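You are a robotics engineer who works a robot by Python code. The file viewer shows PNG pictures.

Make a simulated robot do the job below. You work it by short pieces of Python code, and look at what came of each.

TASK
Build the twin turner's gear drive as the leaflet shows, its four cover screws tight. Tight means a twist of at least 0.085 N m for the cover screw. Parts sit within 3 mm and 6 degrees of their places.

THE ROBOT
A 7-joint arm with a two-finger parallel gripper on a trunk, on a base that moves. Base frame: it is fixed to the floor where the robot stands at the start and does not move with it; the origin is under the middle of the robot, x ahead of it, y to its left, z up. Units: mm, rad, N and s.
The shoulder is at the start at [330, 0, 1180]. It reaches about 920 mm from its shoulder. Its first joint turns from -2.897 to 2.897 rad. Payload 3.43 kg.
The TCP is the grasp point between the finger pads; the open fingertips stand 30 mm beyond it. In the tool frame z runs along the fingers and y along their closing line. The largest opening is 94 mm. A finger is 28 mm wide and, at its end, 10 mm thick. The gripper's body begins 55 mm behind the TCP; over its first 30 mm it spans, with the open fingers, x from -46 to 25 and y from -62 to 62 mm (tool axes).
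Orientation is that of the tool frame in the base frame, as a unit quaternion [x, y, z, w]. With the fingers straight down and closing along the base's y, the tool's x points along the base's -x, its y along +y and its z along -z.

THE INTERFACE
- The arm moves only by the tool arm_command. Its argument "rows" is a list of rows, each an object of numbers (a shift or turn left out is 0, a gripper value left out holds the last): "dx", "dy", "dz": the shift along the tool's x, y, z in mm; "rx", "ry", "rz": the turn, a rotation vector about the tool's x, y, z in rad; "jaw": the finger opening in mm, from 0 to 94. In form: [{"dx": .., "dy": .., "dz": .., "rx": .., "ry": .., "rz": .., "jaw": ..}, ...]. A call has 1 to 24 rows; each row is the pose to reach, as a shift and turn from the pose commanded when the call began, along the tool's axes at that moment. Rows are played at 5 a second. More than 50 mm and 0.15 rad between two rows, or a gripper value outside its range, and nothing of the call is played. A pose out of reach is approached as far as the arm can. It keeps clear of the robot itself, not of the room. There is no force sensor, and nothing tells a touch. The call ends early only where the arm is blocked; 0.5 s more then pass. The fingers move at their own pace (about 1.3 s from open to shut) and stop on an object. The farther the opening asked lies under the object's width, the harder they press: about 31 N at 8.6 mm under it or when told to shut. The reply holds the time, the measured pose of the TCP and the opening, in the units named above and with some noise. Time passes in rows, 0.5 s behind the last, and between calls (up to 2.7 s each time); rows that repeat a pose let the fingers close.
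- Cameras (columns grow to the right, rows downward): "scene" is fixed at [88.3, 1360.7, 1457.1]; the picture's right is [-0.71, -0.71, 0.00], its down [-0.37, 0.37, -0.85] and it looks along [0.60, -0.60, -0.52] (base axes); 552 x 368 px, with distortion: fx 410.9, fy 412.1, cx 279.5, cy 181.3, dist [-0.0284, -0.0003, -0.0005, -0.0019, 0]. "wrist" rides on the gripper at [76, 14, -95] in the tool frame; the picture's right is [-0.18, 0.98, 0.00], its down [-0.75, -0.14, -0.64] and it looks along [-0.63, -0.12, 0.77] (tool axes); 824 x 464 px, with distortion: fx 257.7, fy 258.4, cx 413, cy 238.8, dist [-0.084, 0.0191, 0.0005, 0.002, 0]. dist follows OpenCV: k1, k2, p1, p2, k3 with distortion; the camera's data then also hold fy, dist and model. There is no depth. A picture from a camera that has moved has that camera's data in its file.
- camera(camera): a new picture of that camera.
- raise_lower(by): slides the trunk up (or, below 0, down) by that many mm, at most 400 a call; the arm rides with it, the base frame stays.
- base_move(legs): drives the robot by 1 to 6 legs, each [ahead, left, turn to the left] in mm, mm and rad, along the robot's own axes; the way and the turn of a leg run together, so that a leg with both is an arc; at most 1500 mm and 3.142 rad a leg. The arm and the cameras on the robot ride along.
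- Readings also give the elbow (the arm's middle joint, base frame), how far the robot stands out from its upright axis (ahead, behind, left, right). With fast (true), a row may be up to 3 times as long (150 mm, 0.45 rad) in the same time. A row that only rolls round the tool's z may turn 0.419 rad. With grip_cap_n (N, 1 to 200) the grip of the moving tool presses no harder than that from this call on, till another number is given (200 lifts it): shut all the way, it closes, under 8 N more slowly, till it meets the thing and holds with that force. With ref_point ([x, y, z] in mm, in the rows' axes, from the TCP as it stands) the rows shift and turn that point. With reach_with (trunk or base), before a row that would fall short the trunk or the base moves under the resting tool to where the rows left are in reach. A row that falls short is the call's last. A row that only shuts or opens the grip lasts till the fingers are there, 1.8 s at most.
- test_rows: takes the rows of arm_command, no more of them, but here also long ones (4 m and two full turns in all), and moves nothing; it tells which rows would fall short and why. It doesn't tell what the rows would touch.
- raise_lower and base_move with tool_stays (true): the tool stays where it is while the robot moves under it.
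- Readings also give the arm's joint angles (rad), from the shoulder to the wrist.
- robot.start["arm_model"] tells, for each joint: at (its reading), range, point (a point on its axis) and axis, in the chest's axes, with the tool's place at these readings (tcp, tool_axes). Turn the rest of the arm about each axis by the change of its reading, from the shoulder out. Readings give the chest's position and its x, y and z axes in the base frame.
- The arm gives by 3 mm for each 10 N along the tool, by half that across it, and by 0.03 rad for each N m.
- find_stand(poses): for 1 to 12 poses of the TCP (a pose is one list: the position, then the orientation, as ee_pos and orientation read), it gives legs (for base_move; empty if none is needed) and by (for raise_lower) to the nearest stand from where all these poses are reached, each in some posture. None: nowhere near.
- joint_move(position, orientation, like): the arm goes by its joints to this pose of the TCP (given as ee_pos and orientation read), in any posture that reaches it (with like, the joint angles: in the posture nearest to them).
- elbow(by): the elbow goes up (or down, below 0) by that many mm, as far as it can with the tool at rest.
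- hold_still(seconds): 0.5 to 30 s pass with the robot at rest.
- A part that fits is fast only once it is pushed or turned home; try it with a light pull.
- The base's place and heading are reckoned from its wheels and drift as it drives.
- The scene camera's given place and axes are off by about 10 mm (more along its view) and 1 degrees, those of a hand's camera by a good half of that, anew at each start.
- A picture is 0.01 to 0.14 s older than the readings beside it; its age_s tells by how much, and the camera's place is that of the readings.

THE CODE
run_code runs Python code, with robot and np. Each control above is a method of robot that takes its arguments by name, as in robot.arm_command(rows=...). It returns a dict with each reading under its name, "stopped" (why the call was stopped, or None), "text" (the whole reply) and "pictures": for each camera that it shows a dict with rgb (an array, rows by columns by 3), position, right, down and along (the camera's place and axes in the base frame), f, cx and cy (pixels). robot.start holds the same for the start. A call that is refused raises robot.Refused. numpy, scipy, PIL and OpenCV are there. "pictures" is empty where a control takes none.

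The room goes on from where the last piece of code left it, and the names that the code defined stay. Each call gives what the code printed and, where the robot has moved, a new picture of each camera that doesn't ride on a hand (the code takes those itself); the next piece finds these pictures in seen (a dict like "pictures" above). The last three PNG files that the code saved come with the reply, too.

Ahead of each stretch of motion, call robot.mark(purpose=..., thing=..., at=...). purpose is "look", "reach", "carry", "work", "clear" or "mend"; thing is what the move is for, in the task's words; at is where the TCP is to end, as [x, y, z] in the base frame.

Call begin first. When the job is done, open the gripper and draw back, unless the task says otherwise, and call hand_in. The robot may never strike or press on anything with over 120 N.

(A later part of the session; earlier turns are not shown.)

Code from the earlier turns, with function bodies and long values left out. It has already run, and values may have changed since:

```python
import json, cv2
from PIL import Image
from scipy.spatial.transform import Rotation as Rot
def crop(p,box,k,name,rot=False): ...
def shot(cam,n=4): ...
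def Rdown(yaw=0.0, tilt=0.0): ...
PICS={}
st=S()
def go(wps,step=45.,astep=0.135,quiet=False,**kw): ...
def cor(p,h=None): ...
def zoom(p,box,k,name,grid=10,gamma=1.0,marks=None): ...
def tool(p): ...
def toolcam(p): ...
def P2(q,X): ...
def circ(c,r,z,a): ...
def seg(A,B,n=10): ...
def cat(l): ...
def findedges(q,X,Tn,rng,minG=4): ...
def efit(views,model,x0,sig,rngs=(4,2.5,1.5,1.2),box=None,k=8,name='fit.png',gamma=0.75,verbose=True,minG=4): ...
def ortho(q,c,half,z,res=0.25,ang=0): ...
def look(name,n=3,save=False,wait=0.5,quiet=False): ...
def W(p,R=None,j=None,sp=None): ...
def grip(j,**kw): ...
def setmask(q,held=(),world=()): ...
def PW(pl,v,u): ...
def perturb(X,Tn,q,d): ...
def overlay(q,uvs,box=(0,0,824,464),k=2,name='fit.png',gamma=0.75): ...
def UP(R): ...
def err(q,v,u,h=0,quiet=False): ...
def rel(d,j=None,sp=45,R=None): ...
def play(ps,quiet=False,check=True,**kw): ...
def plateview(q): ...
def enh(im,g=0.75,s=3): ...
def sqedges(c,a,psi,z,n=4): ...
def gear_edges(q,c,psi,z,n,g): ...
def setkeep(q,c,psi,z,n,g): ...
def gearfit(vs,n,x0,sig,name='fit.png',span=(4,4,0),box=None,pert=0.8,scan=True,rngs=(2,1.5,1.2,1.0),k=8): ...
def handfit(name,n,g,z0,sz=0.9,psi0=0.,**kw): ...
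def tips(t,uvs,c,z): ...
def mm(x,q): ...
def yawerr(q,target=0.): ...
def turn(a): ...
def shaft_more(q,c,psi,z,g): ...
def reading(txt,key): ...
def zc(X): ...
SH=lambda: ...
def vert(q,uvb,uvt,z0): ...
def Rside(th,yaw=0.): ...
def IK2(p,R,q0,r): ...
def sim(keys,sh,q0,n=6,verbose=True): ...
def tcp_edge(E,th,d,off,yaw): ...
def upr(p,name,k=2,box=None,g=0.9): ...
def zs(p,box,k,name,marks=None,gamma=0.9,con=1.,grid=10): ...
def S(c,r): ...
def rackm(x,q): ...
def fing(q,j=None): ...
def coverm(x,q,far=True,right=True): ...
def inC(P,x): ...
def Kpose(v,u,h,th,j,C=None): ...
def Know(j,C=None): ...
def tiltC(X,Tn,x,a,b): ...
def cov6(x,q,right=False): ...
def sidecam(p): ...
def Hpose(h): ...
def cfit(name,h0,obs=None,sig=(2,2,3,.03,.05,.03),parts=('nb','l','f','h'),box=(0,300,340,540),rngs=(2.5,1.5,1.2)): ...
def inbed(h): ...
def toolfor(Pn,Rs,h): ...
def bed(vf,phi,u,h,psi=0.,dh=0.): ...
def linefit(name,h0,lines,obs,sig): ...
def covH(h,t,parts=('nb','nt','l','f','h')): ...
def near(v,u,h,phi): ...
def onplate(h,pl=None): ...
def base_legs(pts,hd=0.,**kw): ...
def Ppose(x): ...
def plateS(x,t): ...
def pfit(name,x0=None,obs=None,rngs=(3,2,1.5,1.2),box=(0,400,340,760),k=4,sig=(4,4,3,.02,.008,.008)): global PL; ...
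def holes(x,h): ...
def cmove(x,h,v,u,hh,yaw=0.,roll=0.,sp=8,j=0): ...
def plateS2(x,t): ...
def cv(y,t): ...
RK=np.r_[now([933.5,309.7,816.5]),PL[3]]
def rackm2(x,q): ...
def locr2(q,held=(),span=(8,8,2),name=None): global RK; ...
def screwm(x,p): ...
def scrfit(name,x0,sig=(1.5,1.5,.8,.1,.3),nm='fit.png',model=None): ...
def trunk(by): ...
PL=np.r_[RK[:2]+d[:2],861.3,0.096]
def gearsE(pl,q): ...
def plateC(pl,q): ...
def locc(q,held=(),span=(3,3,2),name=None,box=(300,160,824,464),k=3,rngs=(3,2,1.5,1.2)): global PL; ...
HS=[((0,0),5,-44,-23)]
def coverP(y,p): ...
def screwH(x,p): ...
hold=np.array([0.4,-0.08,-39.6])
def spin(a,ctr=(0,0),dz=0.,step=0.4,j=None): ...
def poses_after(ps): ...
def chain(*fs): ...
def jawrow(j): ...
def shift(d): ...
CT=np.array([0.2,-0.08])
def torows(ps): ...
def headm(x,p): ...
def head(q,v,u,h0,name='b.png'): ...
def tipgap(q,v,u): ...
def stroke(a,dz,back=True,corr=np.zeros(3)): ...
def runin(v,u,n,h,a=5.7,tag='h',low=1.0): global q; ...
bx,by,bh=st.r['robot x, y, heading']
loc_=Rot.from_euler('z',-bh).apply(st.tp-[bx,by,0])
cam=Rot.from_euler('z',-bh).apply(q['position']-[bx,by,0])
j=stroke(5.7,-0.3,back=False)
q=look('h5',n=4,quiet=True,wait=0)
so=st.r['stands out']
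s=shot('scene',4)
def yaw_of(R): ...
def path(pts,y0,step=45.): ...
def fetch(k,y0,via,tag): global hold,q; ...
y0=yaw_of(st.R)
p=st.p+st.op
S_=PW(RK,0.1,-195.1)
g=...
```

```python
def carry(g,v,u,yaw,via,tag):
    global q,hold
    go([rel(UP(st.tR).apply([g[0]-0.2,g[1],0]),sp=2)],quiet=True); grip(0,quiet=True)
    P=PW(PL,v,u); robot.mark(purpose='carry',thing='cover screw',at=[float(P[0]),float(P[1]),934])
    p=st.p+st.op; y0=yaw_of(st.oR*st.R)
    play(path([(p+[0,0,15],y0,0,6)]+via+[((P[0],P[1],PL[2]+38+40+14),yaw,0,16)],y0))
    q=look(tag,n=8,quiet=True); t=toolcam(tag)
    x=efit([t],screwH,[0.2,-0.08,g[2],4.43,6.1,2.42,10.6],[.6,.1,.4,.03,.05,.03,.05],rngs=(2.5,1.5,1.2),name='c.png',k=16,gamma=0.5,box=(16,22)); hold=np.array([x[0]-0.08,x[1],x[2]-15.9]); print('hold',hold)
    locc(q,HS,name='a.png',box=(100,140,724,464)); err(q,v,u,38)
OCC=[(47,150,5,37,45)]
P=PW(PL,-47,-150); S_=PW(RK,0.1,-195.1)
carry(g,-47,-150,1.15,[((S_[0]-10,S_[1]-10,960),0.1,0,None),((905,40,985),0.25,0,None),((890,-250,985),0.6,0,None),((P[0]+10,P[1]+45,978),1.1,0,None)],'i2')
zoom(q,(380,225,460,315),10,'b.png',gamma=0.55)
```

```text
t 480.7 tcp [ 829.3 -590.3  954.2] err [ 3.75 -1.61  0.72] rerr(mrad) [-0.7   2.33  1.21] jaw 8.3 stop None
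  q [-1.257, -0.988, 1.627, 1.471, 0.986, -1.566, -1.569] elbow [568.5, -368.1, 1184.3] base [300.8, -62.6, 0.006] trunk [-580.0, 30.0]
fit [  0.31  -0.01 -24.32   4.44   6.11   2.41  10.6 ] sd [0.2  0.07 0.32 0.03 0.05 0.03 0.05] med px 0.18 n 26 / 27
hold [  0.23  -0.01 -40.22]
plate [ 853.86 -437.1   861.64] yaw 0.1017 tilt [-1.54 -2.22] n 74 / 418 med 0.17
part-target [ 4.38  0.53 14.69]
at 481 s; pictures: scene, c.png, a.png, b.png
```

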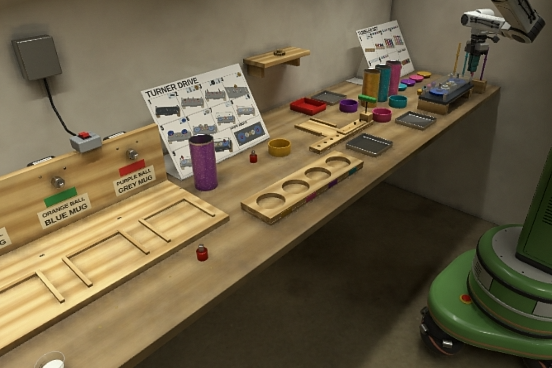

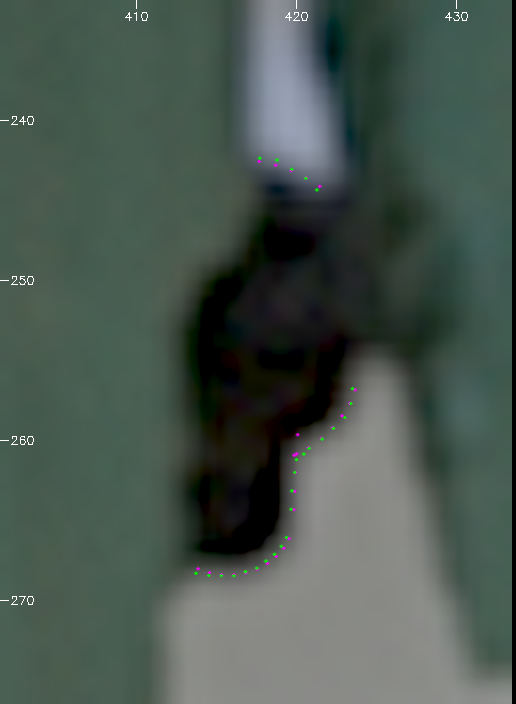

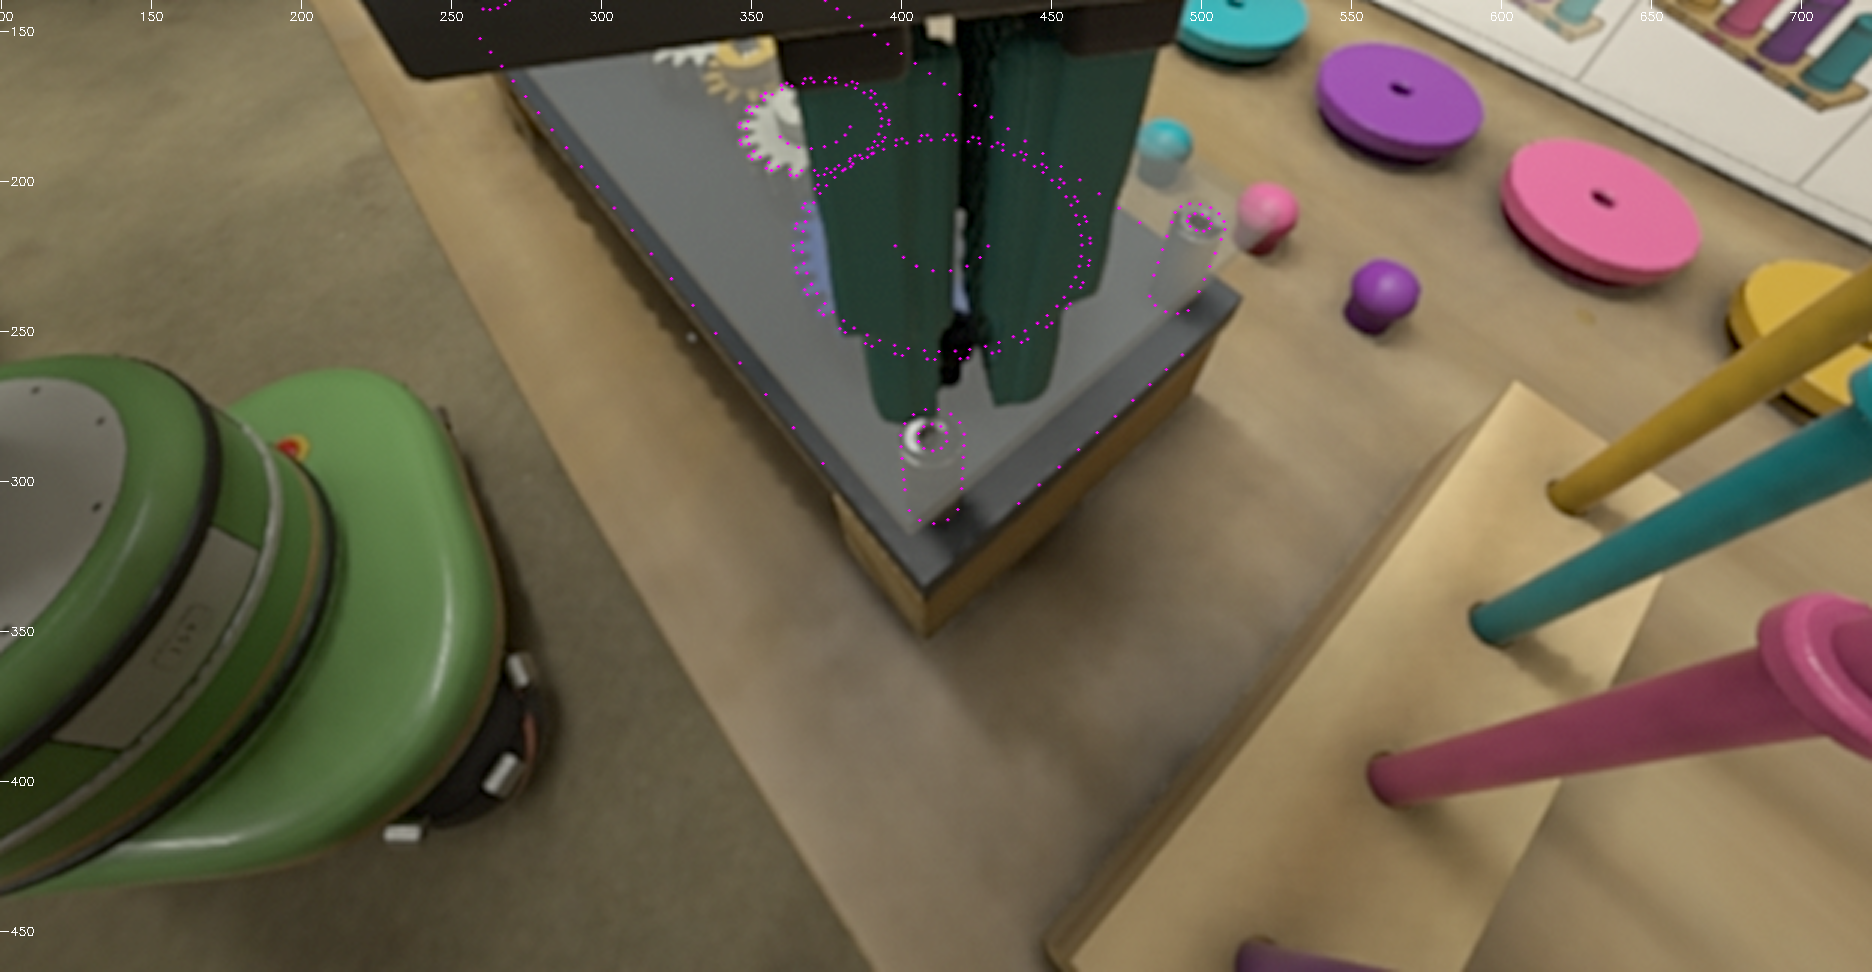

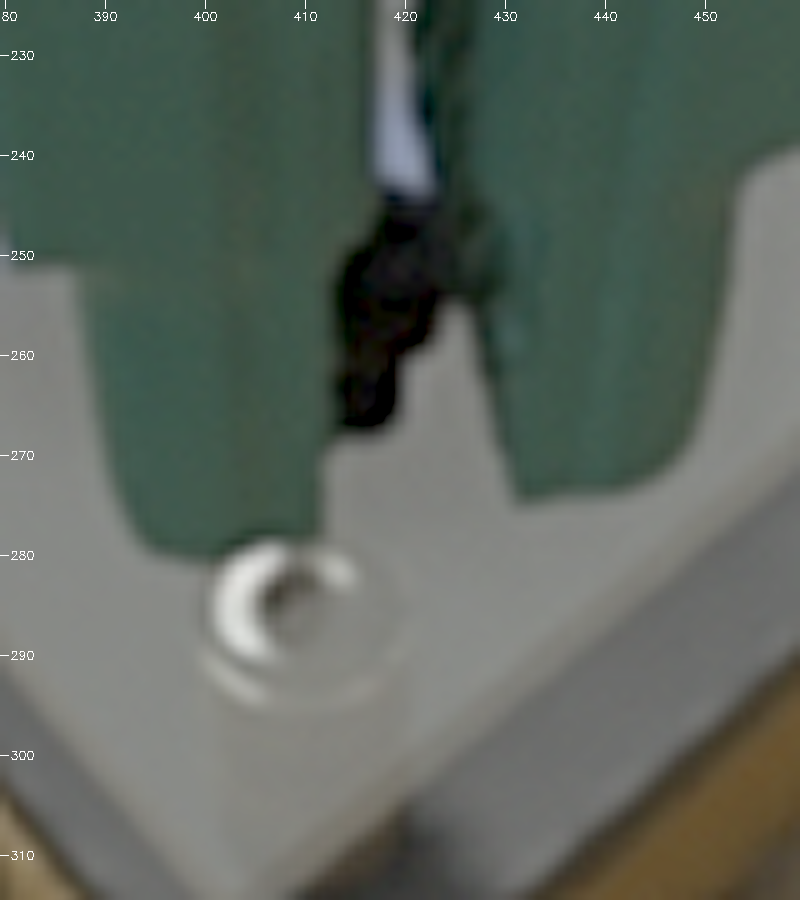

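```python
pv=plateview(q); pv['mask']=q['mask']
def cornerm(y,p,sv,su):
    c=np.array([sv*47+y[0],su*150+y[1]]); o=[]
    for h in(32,38):
        o+=[seg([c[0]+sv*15.4,c[1]+su*12,h],[c[0]+sv*15.4,c[1]-su*45,h],20),seg([c[0]+sv*12,c[1]+su*15,h],[c[0]-sv*45,c[1]+su*15,h],20)]
    return cat(o)
y=efit([pv],lambda y,p:cornerm(y,p,-1,-1),[-1.3,-0.4],[2,2],rngs=(2,1.5,1.2),name=None,minG=1.2)
c=np.array([-47,-150.])
zoom(pv,(365,255,455,335),14,'a.png',gamma=0.7,marks=[(P2(pv,cornerm(y,pv,-1,-1)[0]),(255,0,255)),(P2(pv,circ(c+y,3.65,32,np.linspace(0,6.28,16))[0]),(255,0,0)),(P2(pv,circ(c,2.7,32,np.linspace(0,6.28,12))[0]),(0,255,0)),(P2(pv,circ(c,6.83,32,np.linspace(0,6.28,24))[0]),(0,255,0)),(P2(pv,seg([-62.4,-165,0],[-62.4,-100,0],20)[0]),(0,255,255)),(P2(pv,seg([-62.4,-165.1,0],[0,-165.1,0],20)[0]),(0,255,255))])
im=ortho(pv,c,22,32,res=0.05); Image.fromarray(enh(im,0.9,10)).save('b.png')
```

```text
fit [-1.71 -0.38] sd [0.06 0.06] med px 0.09 n 40 / 80
at 481 s; pictures: a.png, b.png
```

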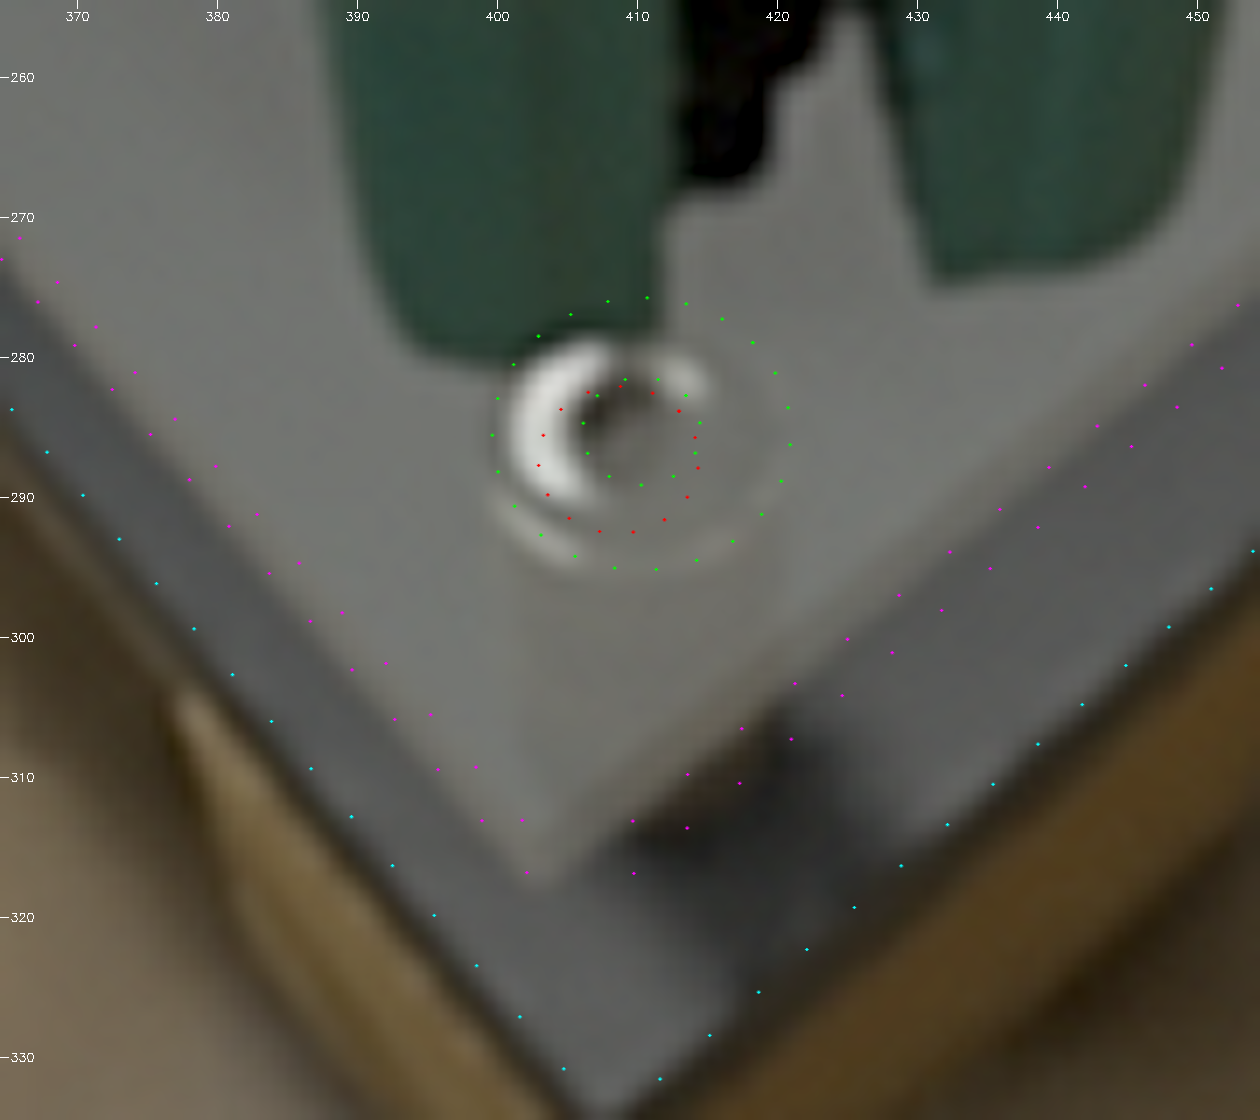

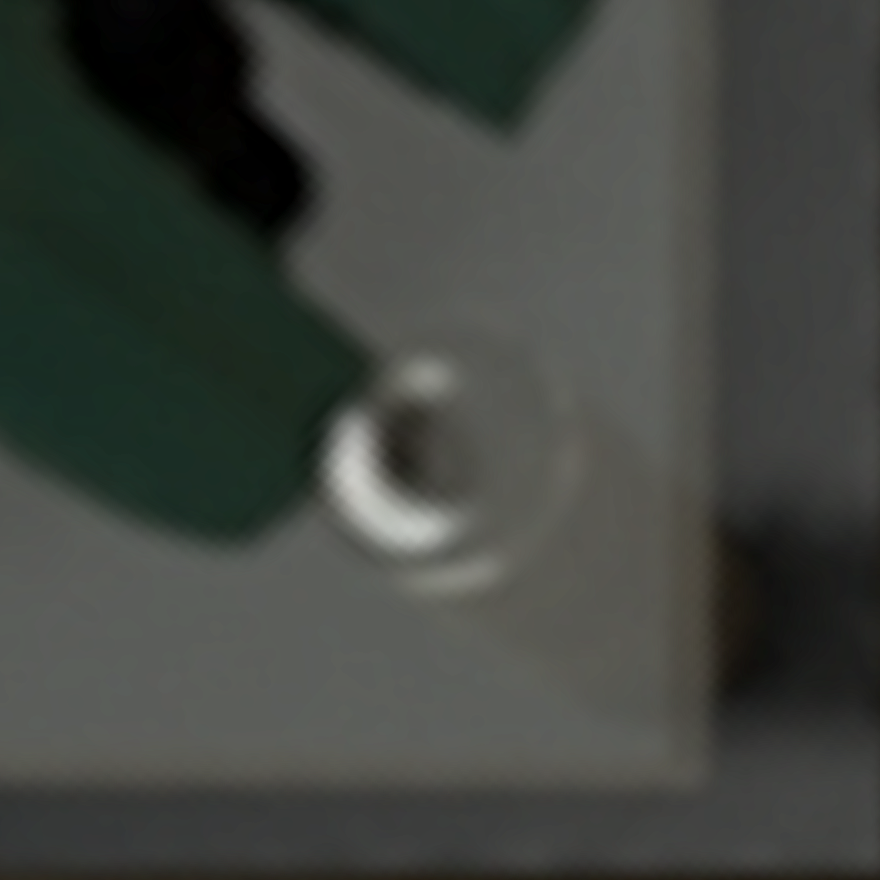

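```python
Rl=Rdown(1.15); e=err(q,-48.6,-148.7,38)
go([W(st.tp-e+[0,0,3.5],Rl,None,6)],quiet=True)
q=look('i3',n=5,quiet=True); locc(q,HS); e=err(q,-48.6,-148.7,38)
dv=lambda v,u,h=0:q['at'](v,u,h)-q['at'](0,0,0)
go([rel(-e+[0,0,1.5],sp=2),rel(-e+[0,0,-3.0],sp=1.5),rel(-e+dv(2.7,-2.3,-3.0),sp=1.2),rel(-e+dv(1.6,-1.3,-3.0),sp=1)],quiet=True)
q=look('i4',n=8,quiet=True); locc(q,HS); e=err(q,-47,-150,38)
def corner(q,sv,su,name='b.png'):
    pv=plateview(q); c=np.array([sv*47,su*150.]); im=enh(ortho(pv,c,22,32,res=0.05),0.8,10).copy()
    for k in(-1,1):
        for d,ax in((15.4,0),(15,1)):
            p=int(440+k*d/0.05)
            for s in range(0,880,40): cv2.circle(im,(s,p) if ax==0 else (p,s),2,(255,0,255),-1)
    cv2.circle(im,(440,440),int(6.83/.05),(0,255,0),1); Image.fromarray(im).save(name)
corner(q,-1,-1)
```

```text
part-target [ 6.11 -0.6  14.7 ]
plate [ 849.95 -437.29  861.68] yaw 0.1017 tilt [-2.12 -1.07] n 42 / 418 med 0.07
part-target [4.23 0.67 1.52]
plate [ 850.   -440.68  865.81] yaw 0.1030 tilt [2.48 1.67] n 45 / 418 med 0.07
part-target [ 0.1   0.94 -2.47]
at 486 s; pictures: scene, b.png
```

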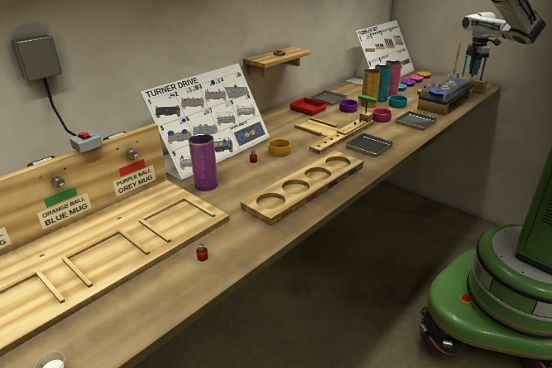

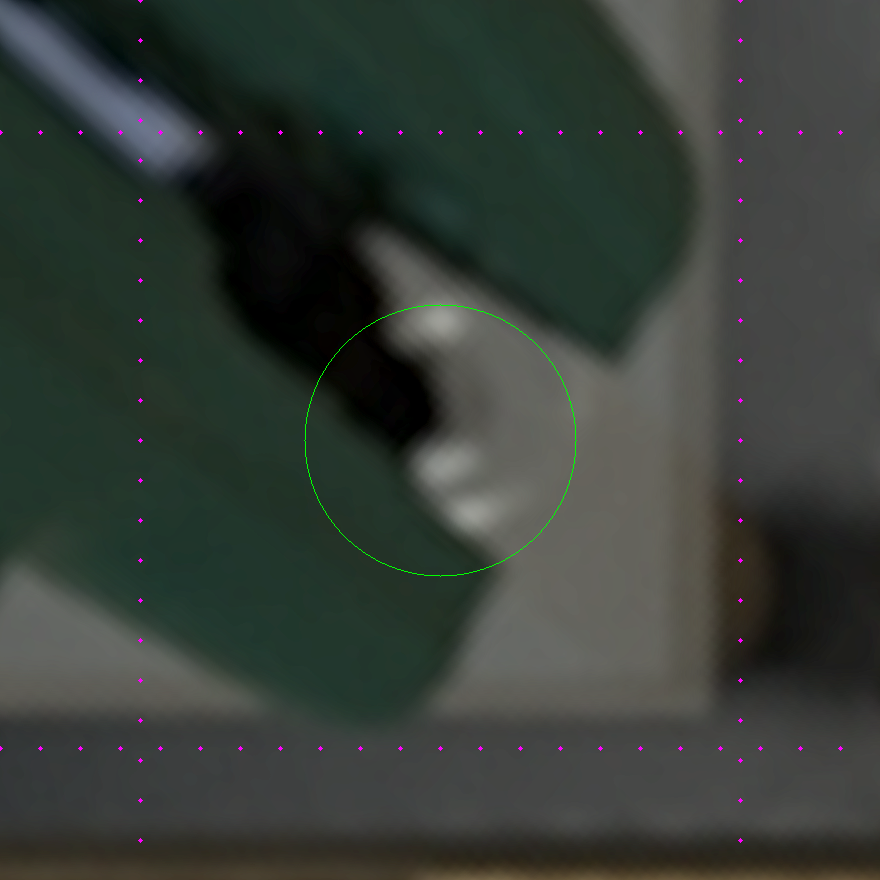

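```python
def locc(q,held=(),span=1.6,name=None,box=(100,140,724,464),k=3,pl0=None):
    "several starts round the last pose; the one with most matching edge points wins"
    global PL
    pl0=PL if pl0 is None else np.array(pl0,float)
    setmask(q,held,[(PW(pl0,0,u),7,pl0[2]+30,pl0[2]+57) for u in(100,-100)]+[(PW(pl0,v,u),r,pl0[2]+a,pl0[2]+b) for v,u,r,a,b in OCC])
    far=[(u,np.linalg.norm(PW(pl0,0,u)-q['position'][:2])<215) for u in(100,-100,37.5,-37.5)]
    X0,T0=plateC(np.r_[0,0,0,0.],{'position':np.r_[Rot.from_euler('z',-pl0[3]).apply(q['position']-pl0[:3])]})
    def m(x,q):
        Rz=Rot.from_euler('z',x[3]); return perturb(Rz.apply(X0)+x[:3],Rz.apply(T0),q,np.r_[0,0,0,x[4:6],0])
    best=None
    for d in [(0,0,0),(span,0,0),(-span,0,0),(0,span,0),(0,-span,0),(0,0,span),(0,0,-span)]:
        x=efit([q],m,[*(pl0+np.r_[d,0]),0,0],[4,4,2,.008,4,4],rngs=(3,2,1.5,1.2),name=None,verbose=False,minG=2.5)
        E=findedges(q,*m(x,q),1.2,2.5); r=((P2(q,m(x,q)[0])-E[0])*E[1]).sum(1); ok=E[2]>0.2; sc=(np.sqrt(E[2])*np.exp(-r**2/.3)).sum()
        if best is None or sc>best[0]: best=(sc,x,ok,r)
    sc,x,ok,r=best; PL=x[:4].copy()
    print('plate',x[:3],'yaw %.4f'%x[3],'tilt',x[4:],'n',ok.sum(),'score %.0f'%sc,'med %.2f'%np.median(np.abs(r[ok])))
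    if name: overlay(q,P2(q,m(x,q)[0]),box,k,name)
    q['at']=lambda v,u,h=0:perturb(np.array([[*PW(x[:4],v,u),x[2]+h]]),np.zeros((1,3)),q,np.r_[0,0,0,x[4:6],0])[0][0]; q['pl']=x
PG=[853.86,-437.1,861.3,0.1017]
for nm in('i2','i3'):
    qq=cor(nm); locc(qq,HS,pl0=PG); tp,tR=tool(PICS[nm]); print(nm,Rot.from_euler('z',-PL[3]).apply(tp+UP(tR).apply(hold)-qq['at'](-47,-150,38))); corner(qq,-1,-1,nm+'.png')
locc(q,HS,pl0=PG,name='a.png',box=(250,150,560,380),k=5); e=err(q,-47,-150,38); corner(q,-1,-1)
```

```text
plate [ 853.91 -437.04  861.81] yaw 0.1019 tilt [-2.05 -1.79] n 74 score 50 med 0.17
i2 [ 4.39  0.09 14.57]
plate [ 854.05 -437.15  861.09] yaw 0.1006 tilt [0.33 0.68] n 54 score 37 med 0.07
i3 [-1.05  1.41  2.04]
plate [ 854.58 -438.48  861.6 ] yaw 0.0996 tilt [-0.74 -1.03] n 54 score 35 med 0.07
part-target [-4.31 -0.95  1.82]
at 486 s; pictures: i3.png, a.png, b.png
```

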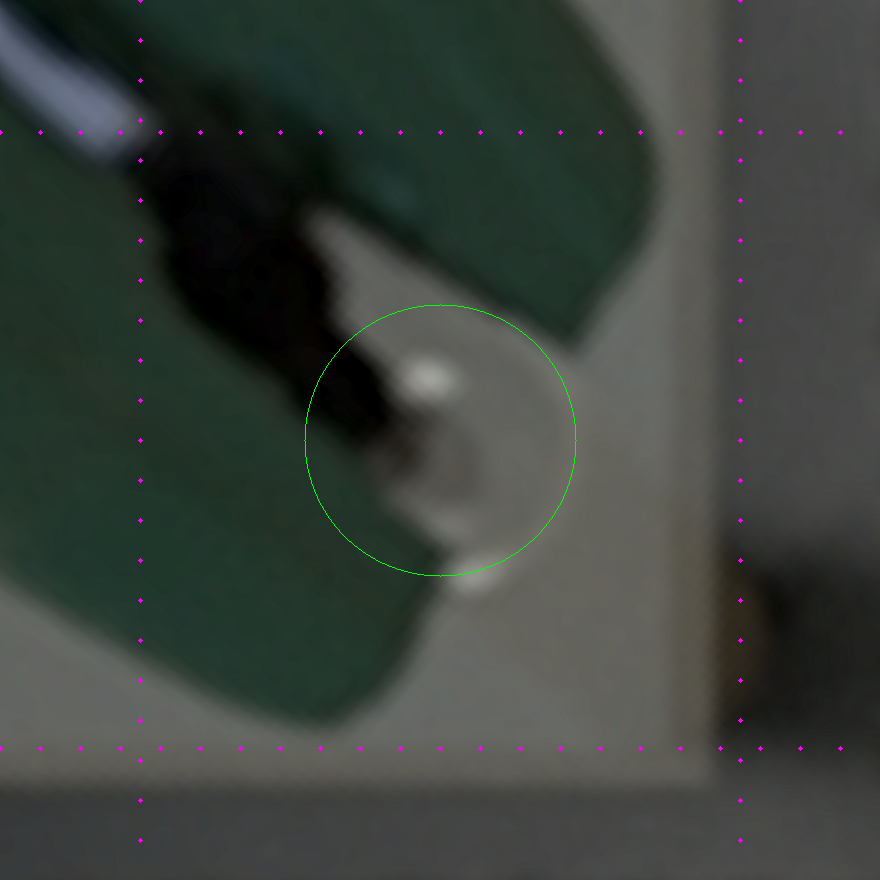

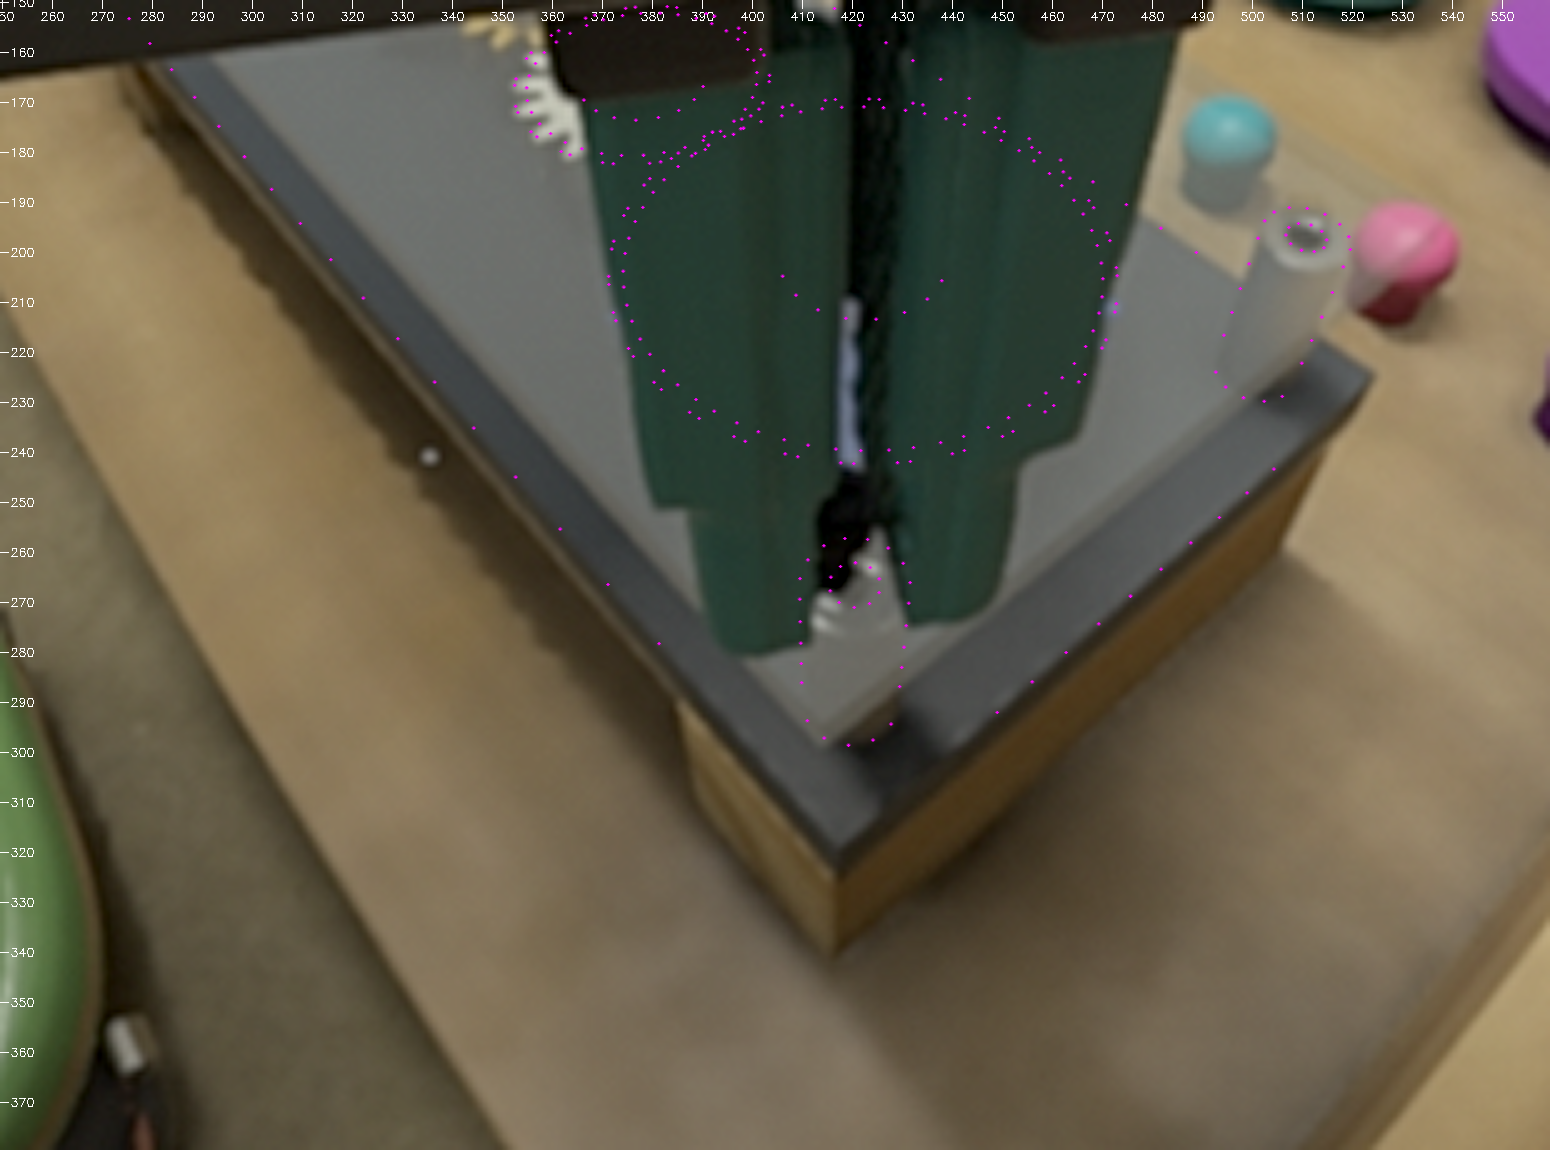

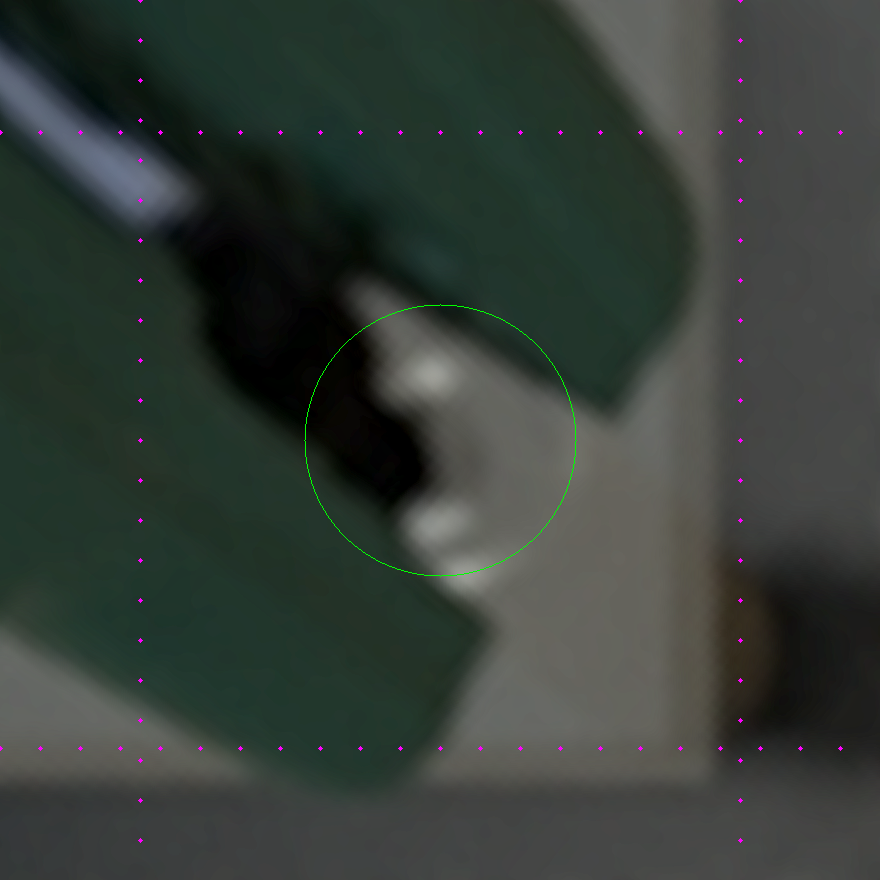

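```python
robot.mark(purpose='mend',thing='cover screw',at=[float(v) for v in st.p])
hold[2]=-41.7; print('pressed by',st.op)
e=err(q,-48.7,-149.0,38); lift=st.op[2]-0.3+2.0
go([rel([0,0,lift],sp=3),rel([-e[0],-e[1],lift],sp=2)],quiet=True)
q=look('i5',n=8,quiet=True); locc(q,HS,pl0=PG); e=err(q,-48.7,-149.0,38); corner(q,-1,-1); print(st.op)
```

```text
pressed by [ 1.67 -3.89  3.87]
part-target [-2.52 -1.77  0.34]
plate [ 854.08 -437.8   860.18] yaw 0.1025 tilt [-0.18  0.29] n 54 score 37 med 0.12
part-target [0.39 0.82 2.61]
[ 1.82 -2.43 -0.87]
at 487 s; pictures: scene, b.png
```

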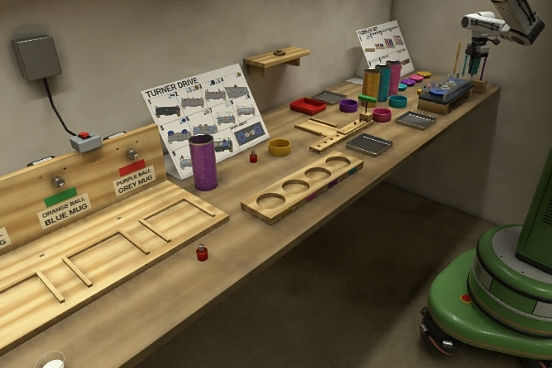

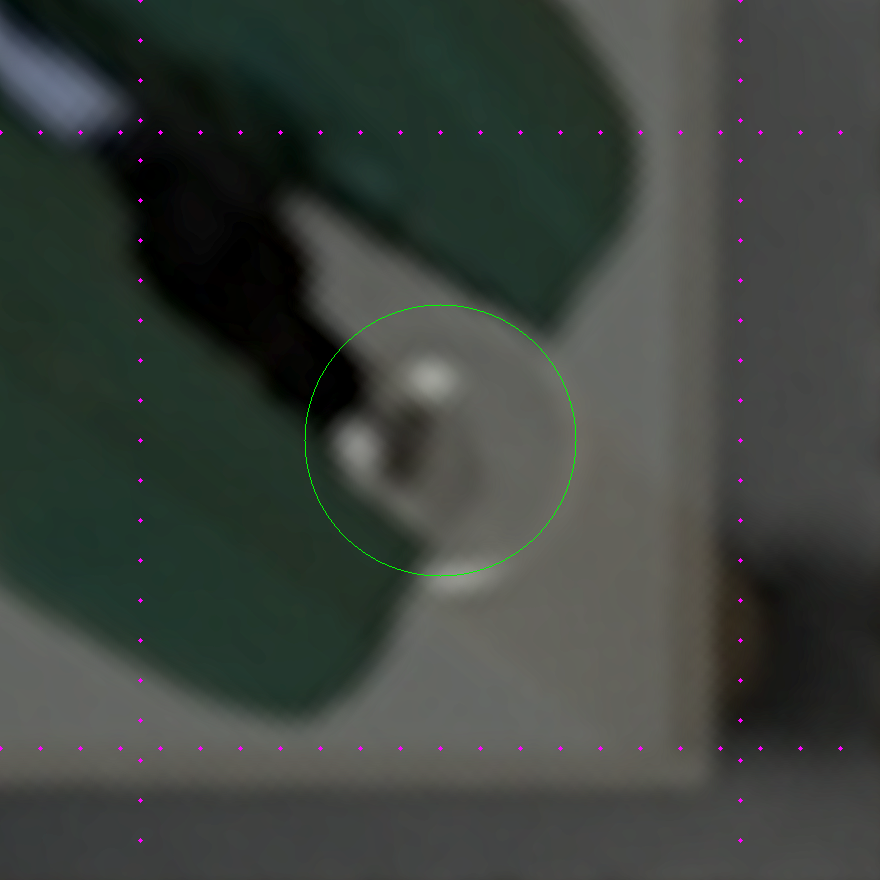

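```python
P=PW(PG,-47,-150)
robot.mark(purpose='carry',thing='cover screw',at=[float(P[0]),float(P[1]),PG[2]+38+41.7-6])
Rz=Rot.from_euler('z',PG[3])
d1=np.array([-0.39,-0.82,-1.2]); d2=d1+[0,0,-4.9]; d3=d2+Rz.apply([2.5,-1.6,0]); d4=d2+Rz.apply([1.7,-1.0,0])
go([rel(d1,sp=2),rel(d2,sp=2),rel(d3,sp=1.0),rel(d4,sp=1.0)],quiet=True)
q=look('i6',n=8); locc(q,HS,pl0=PG,name='a.png'); err(q,-47,-150,38); corner(q,-1,-1)
```

```text
i6 tool [ 821.82 -592.42  937.61] off [ 0.95 -2.66  0.38] [4.31 4.37 4.76] yaw/tilt [   7.35   -0.06 1153.9 ] jaw 8.3
plate [ 853.65 -437.51  861.89] yaw 0.0987 tilt [-2.58 -1.13] n 55 score 35 med 0.17
part-target [-0.04 -0.23 -3.86]
at 490 s; pictures: scene, a.png, b.png
```

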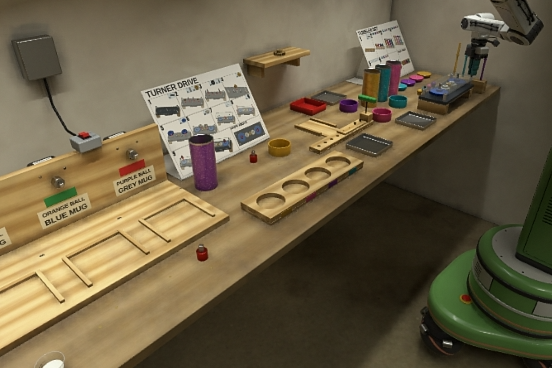

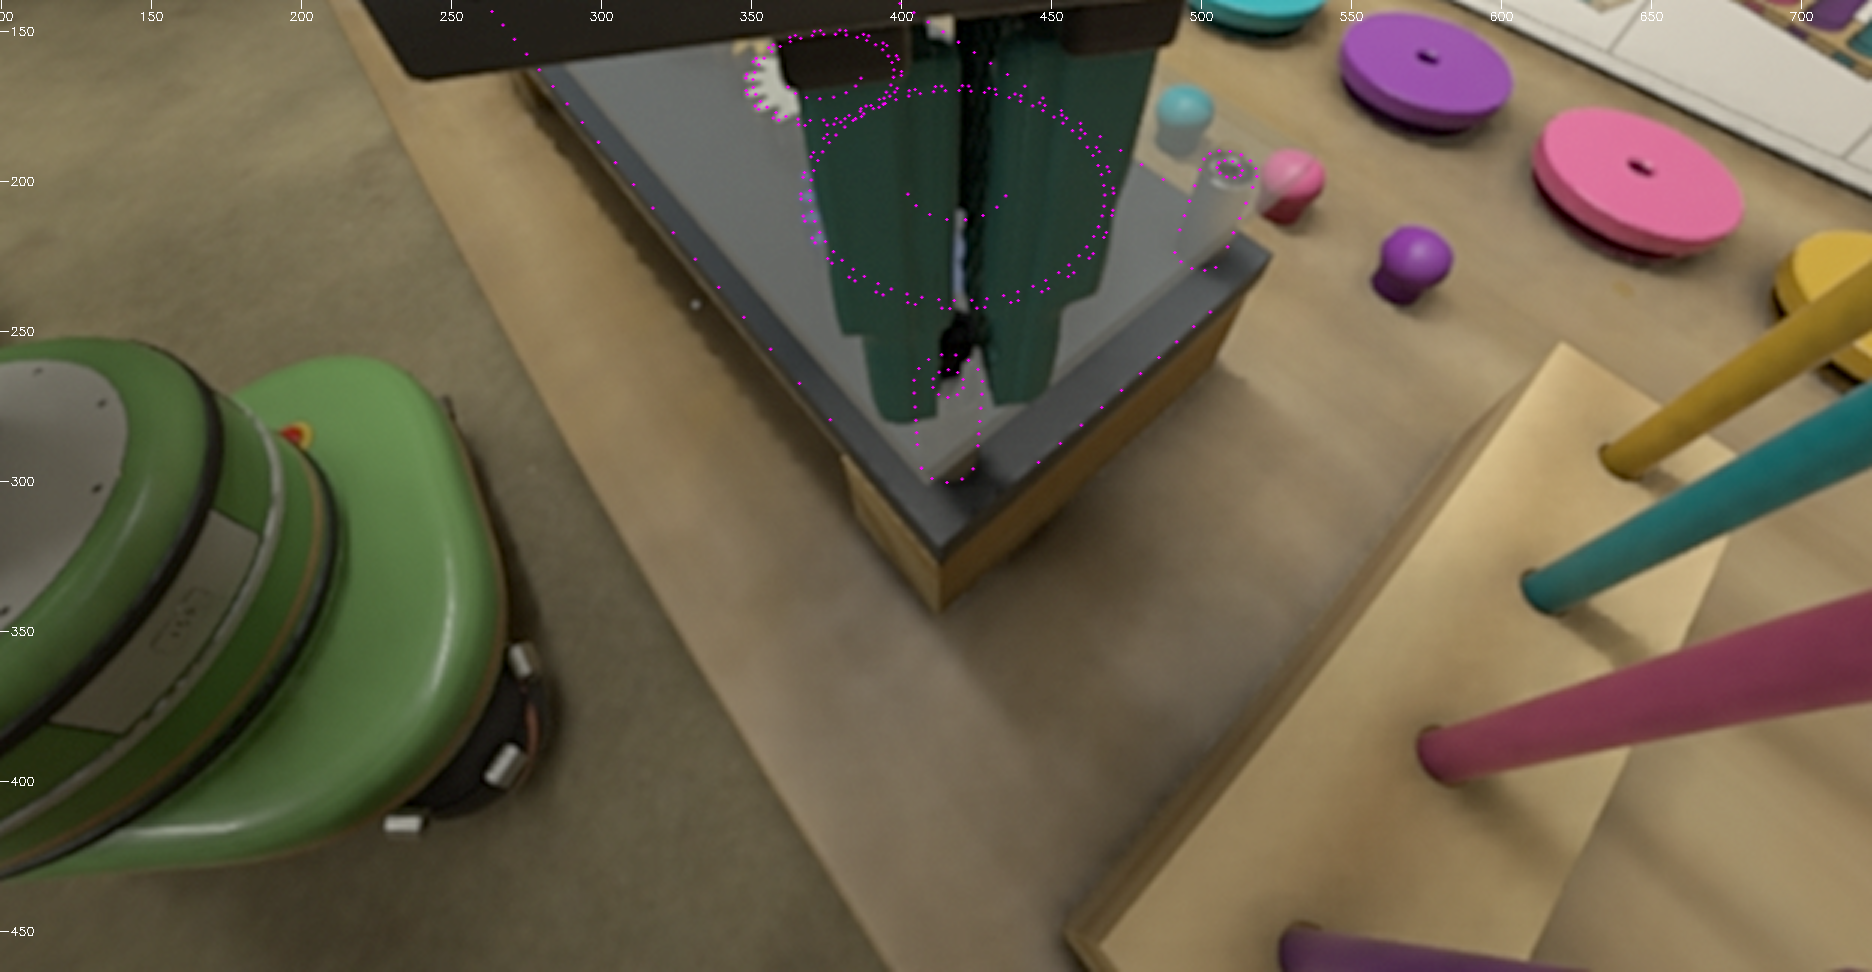

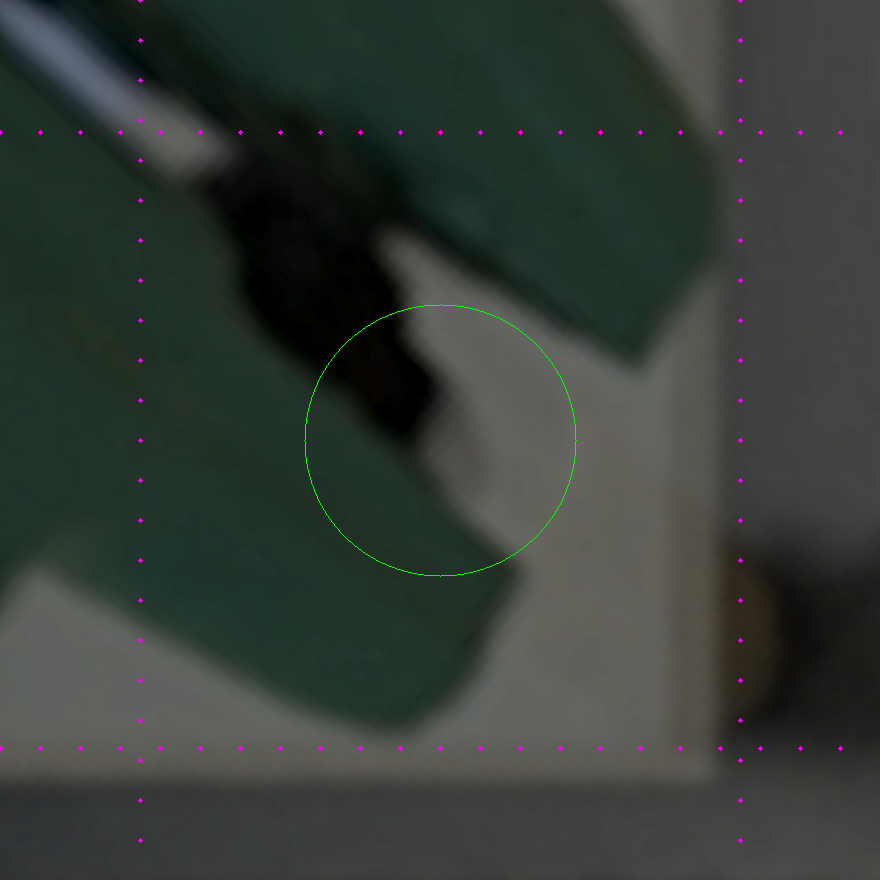

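```python
ims=[zoom(n,(395,235,445,305),14,None,gamma=0.5) for n in ('i5','i6')]
Image.fromarray(np.hstack(ims)).save('a.png')
for n in ('i5','i6'):
    t=toolcam(n); x=efit([t],screwH,[0.2,-0.08,-24.3,4.43,6.1,2.42,10.6],[.6,.1,.4,.03,.05,.03,.05],rngs=(2.5,1.5,1.2),name=None)
    p=PICS[n]; tp,tR=tool(p); print(n,tp-p['cmd'][0],(tR*p['cmd'][1].inv()).as_rotvec()*1000, np.round(p['q'],3))
q5=cor('i5'); locc(q5,HS,pl0=PG); corner(q5,-1,-1,'c.png'); locc(q,HS,pl0=PG)
```

```text
fit [  0.45  -0.1  -24.3    4.44   6.1    2.41  10.58] sd [0.21 0.07 0.32 0.03 0.05 0.03 0.05] med px 0.18 n 26 / 27
i5 [ 1.82 -2.43 -0.87] [1.85 4.2  7.16] [-1.24 -0.97  1.62  1.46  0.97 -1.56 -1.59]
fit [  0.38  -0.05 -24.31   4.43   6.1    2.42  10.6 ] sd [0.22 0.08 0.32 0.03 0.05 0.03 0.05] med px 0.18 n 17 / 27
i6 [ 0.95 -2.66  0.38] [4.31 4.37 4.76] [-1.26 -0.96  1.62  1.44  0.97 -1.54 -1.6 ]
plate [ 854.08 -437.8   860.18] yaw 0.1025 tilt [-0.18  0.29] n 54 score 37 med 0.12
plate [ 853.65 -437.51  861.89] yaw 0.0987 tilt [-2.58 -1.13] n 55 score 35 med 0.17
at 490 s; pictures: a.png, c.png
```

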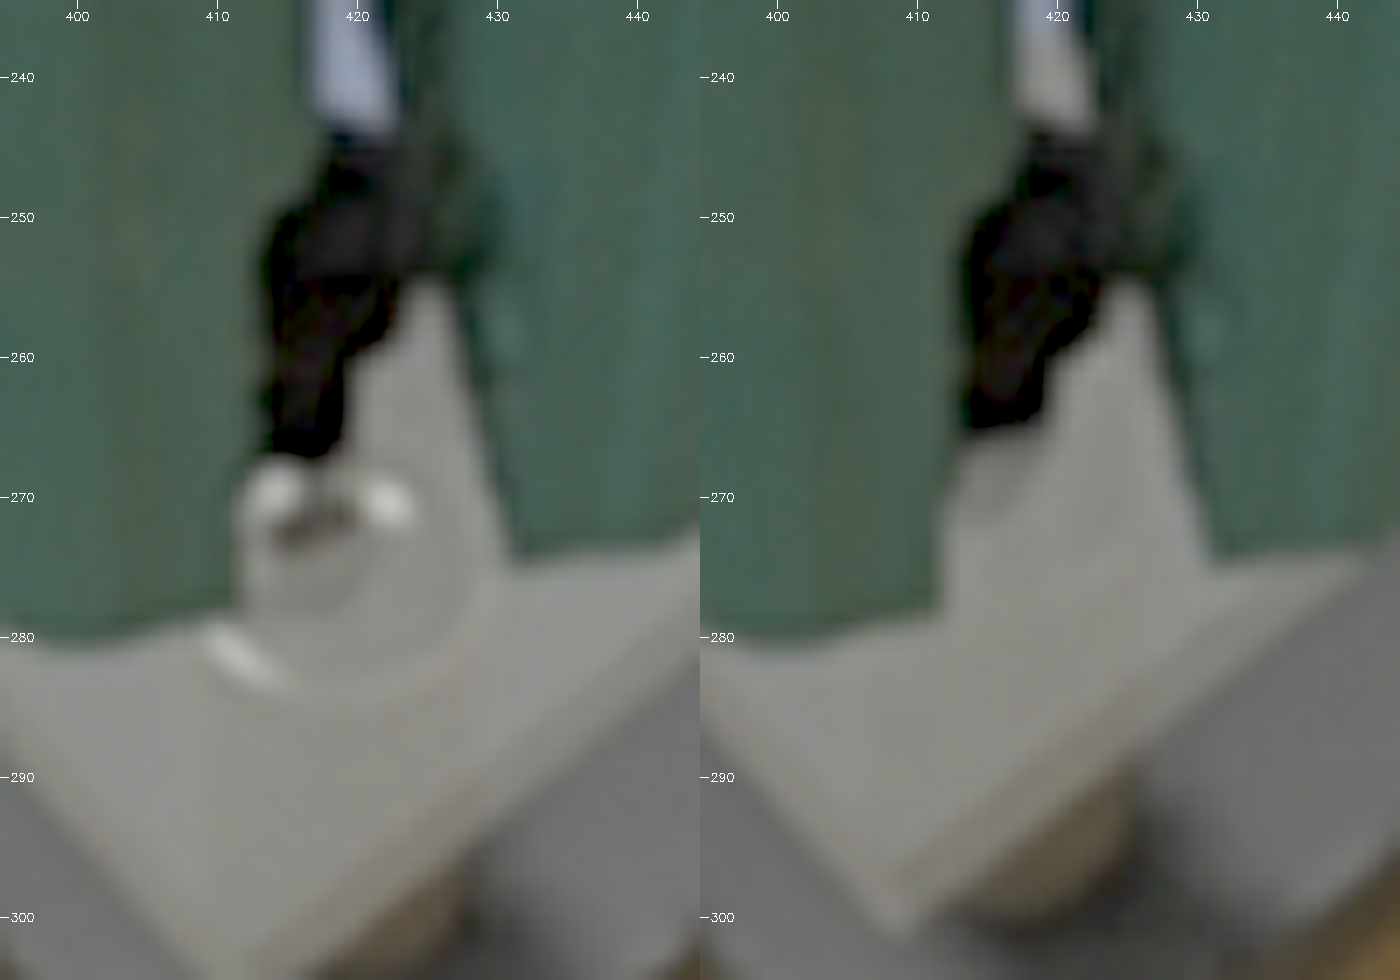

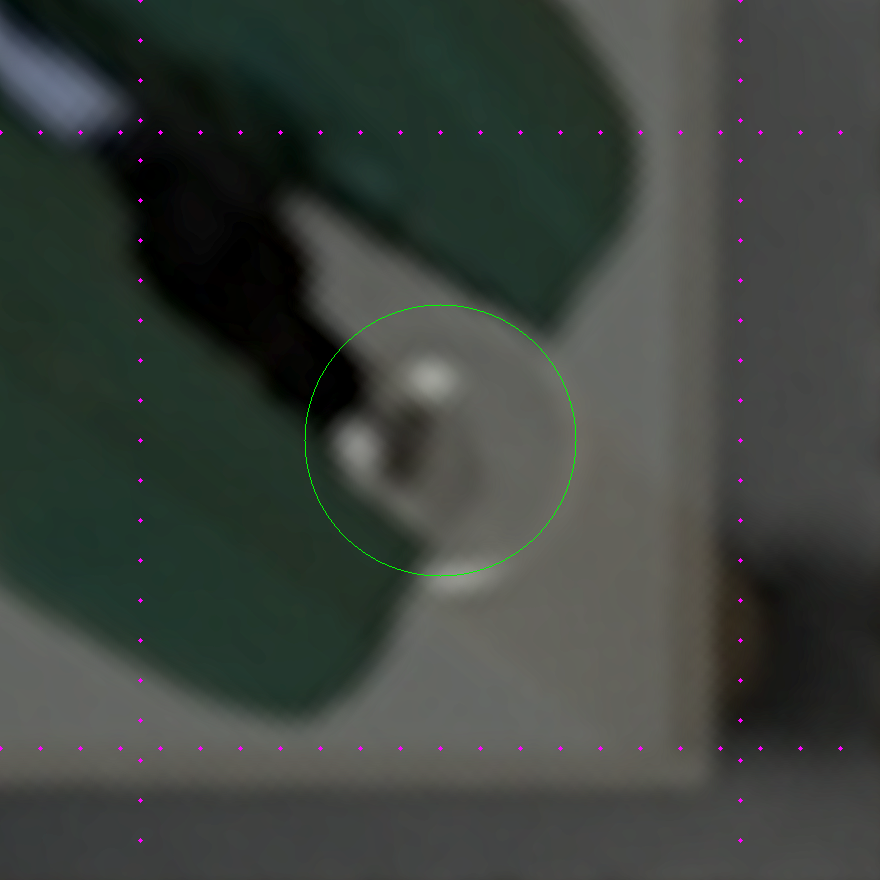

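```python
robot.mark(purpose='work',thing='cover screw',at=[float(P[0]),float(P[1]),PG[2]+38+41.7-7])
go([rel([0,0.15,-5.3],sp=1.8)],quiet=True)
q=look('i7',n=8); locc(q,HS,pl0=PG); err(q,-47,-150,38); corner(q,-1,-1)
ims=[zoom(n,(395,235,445,305),14,None,gamma=0.5) for n in ('i6','i7')]
Image.fromarray(np.hstack(ims)).save('a.png')
```

```text
i7 tool [ 822.6  -591.88  934.31] off [ 1.73 -2.26  2.38] [2.45 1.63 7.6 ] yaw/tilt [   4.13   -1.42 1156.74] jaw 8.2
plate [ 854.8  -437.41  860.49] yaw 0.0993 tilt [-0.64  0.56] n 54 score 33 med 0.07
part-target [-0.16 -0.1  -5.81]
at 491 s; pictures: scene, b.png, a.png
```

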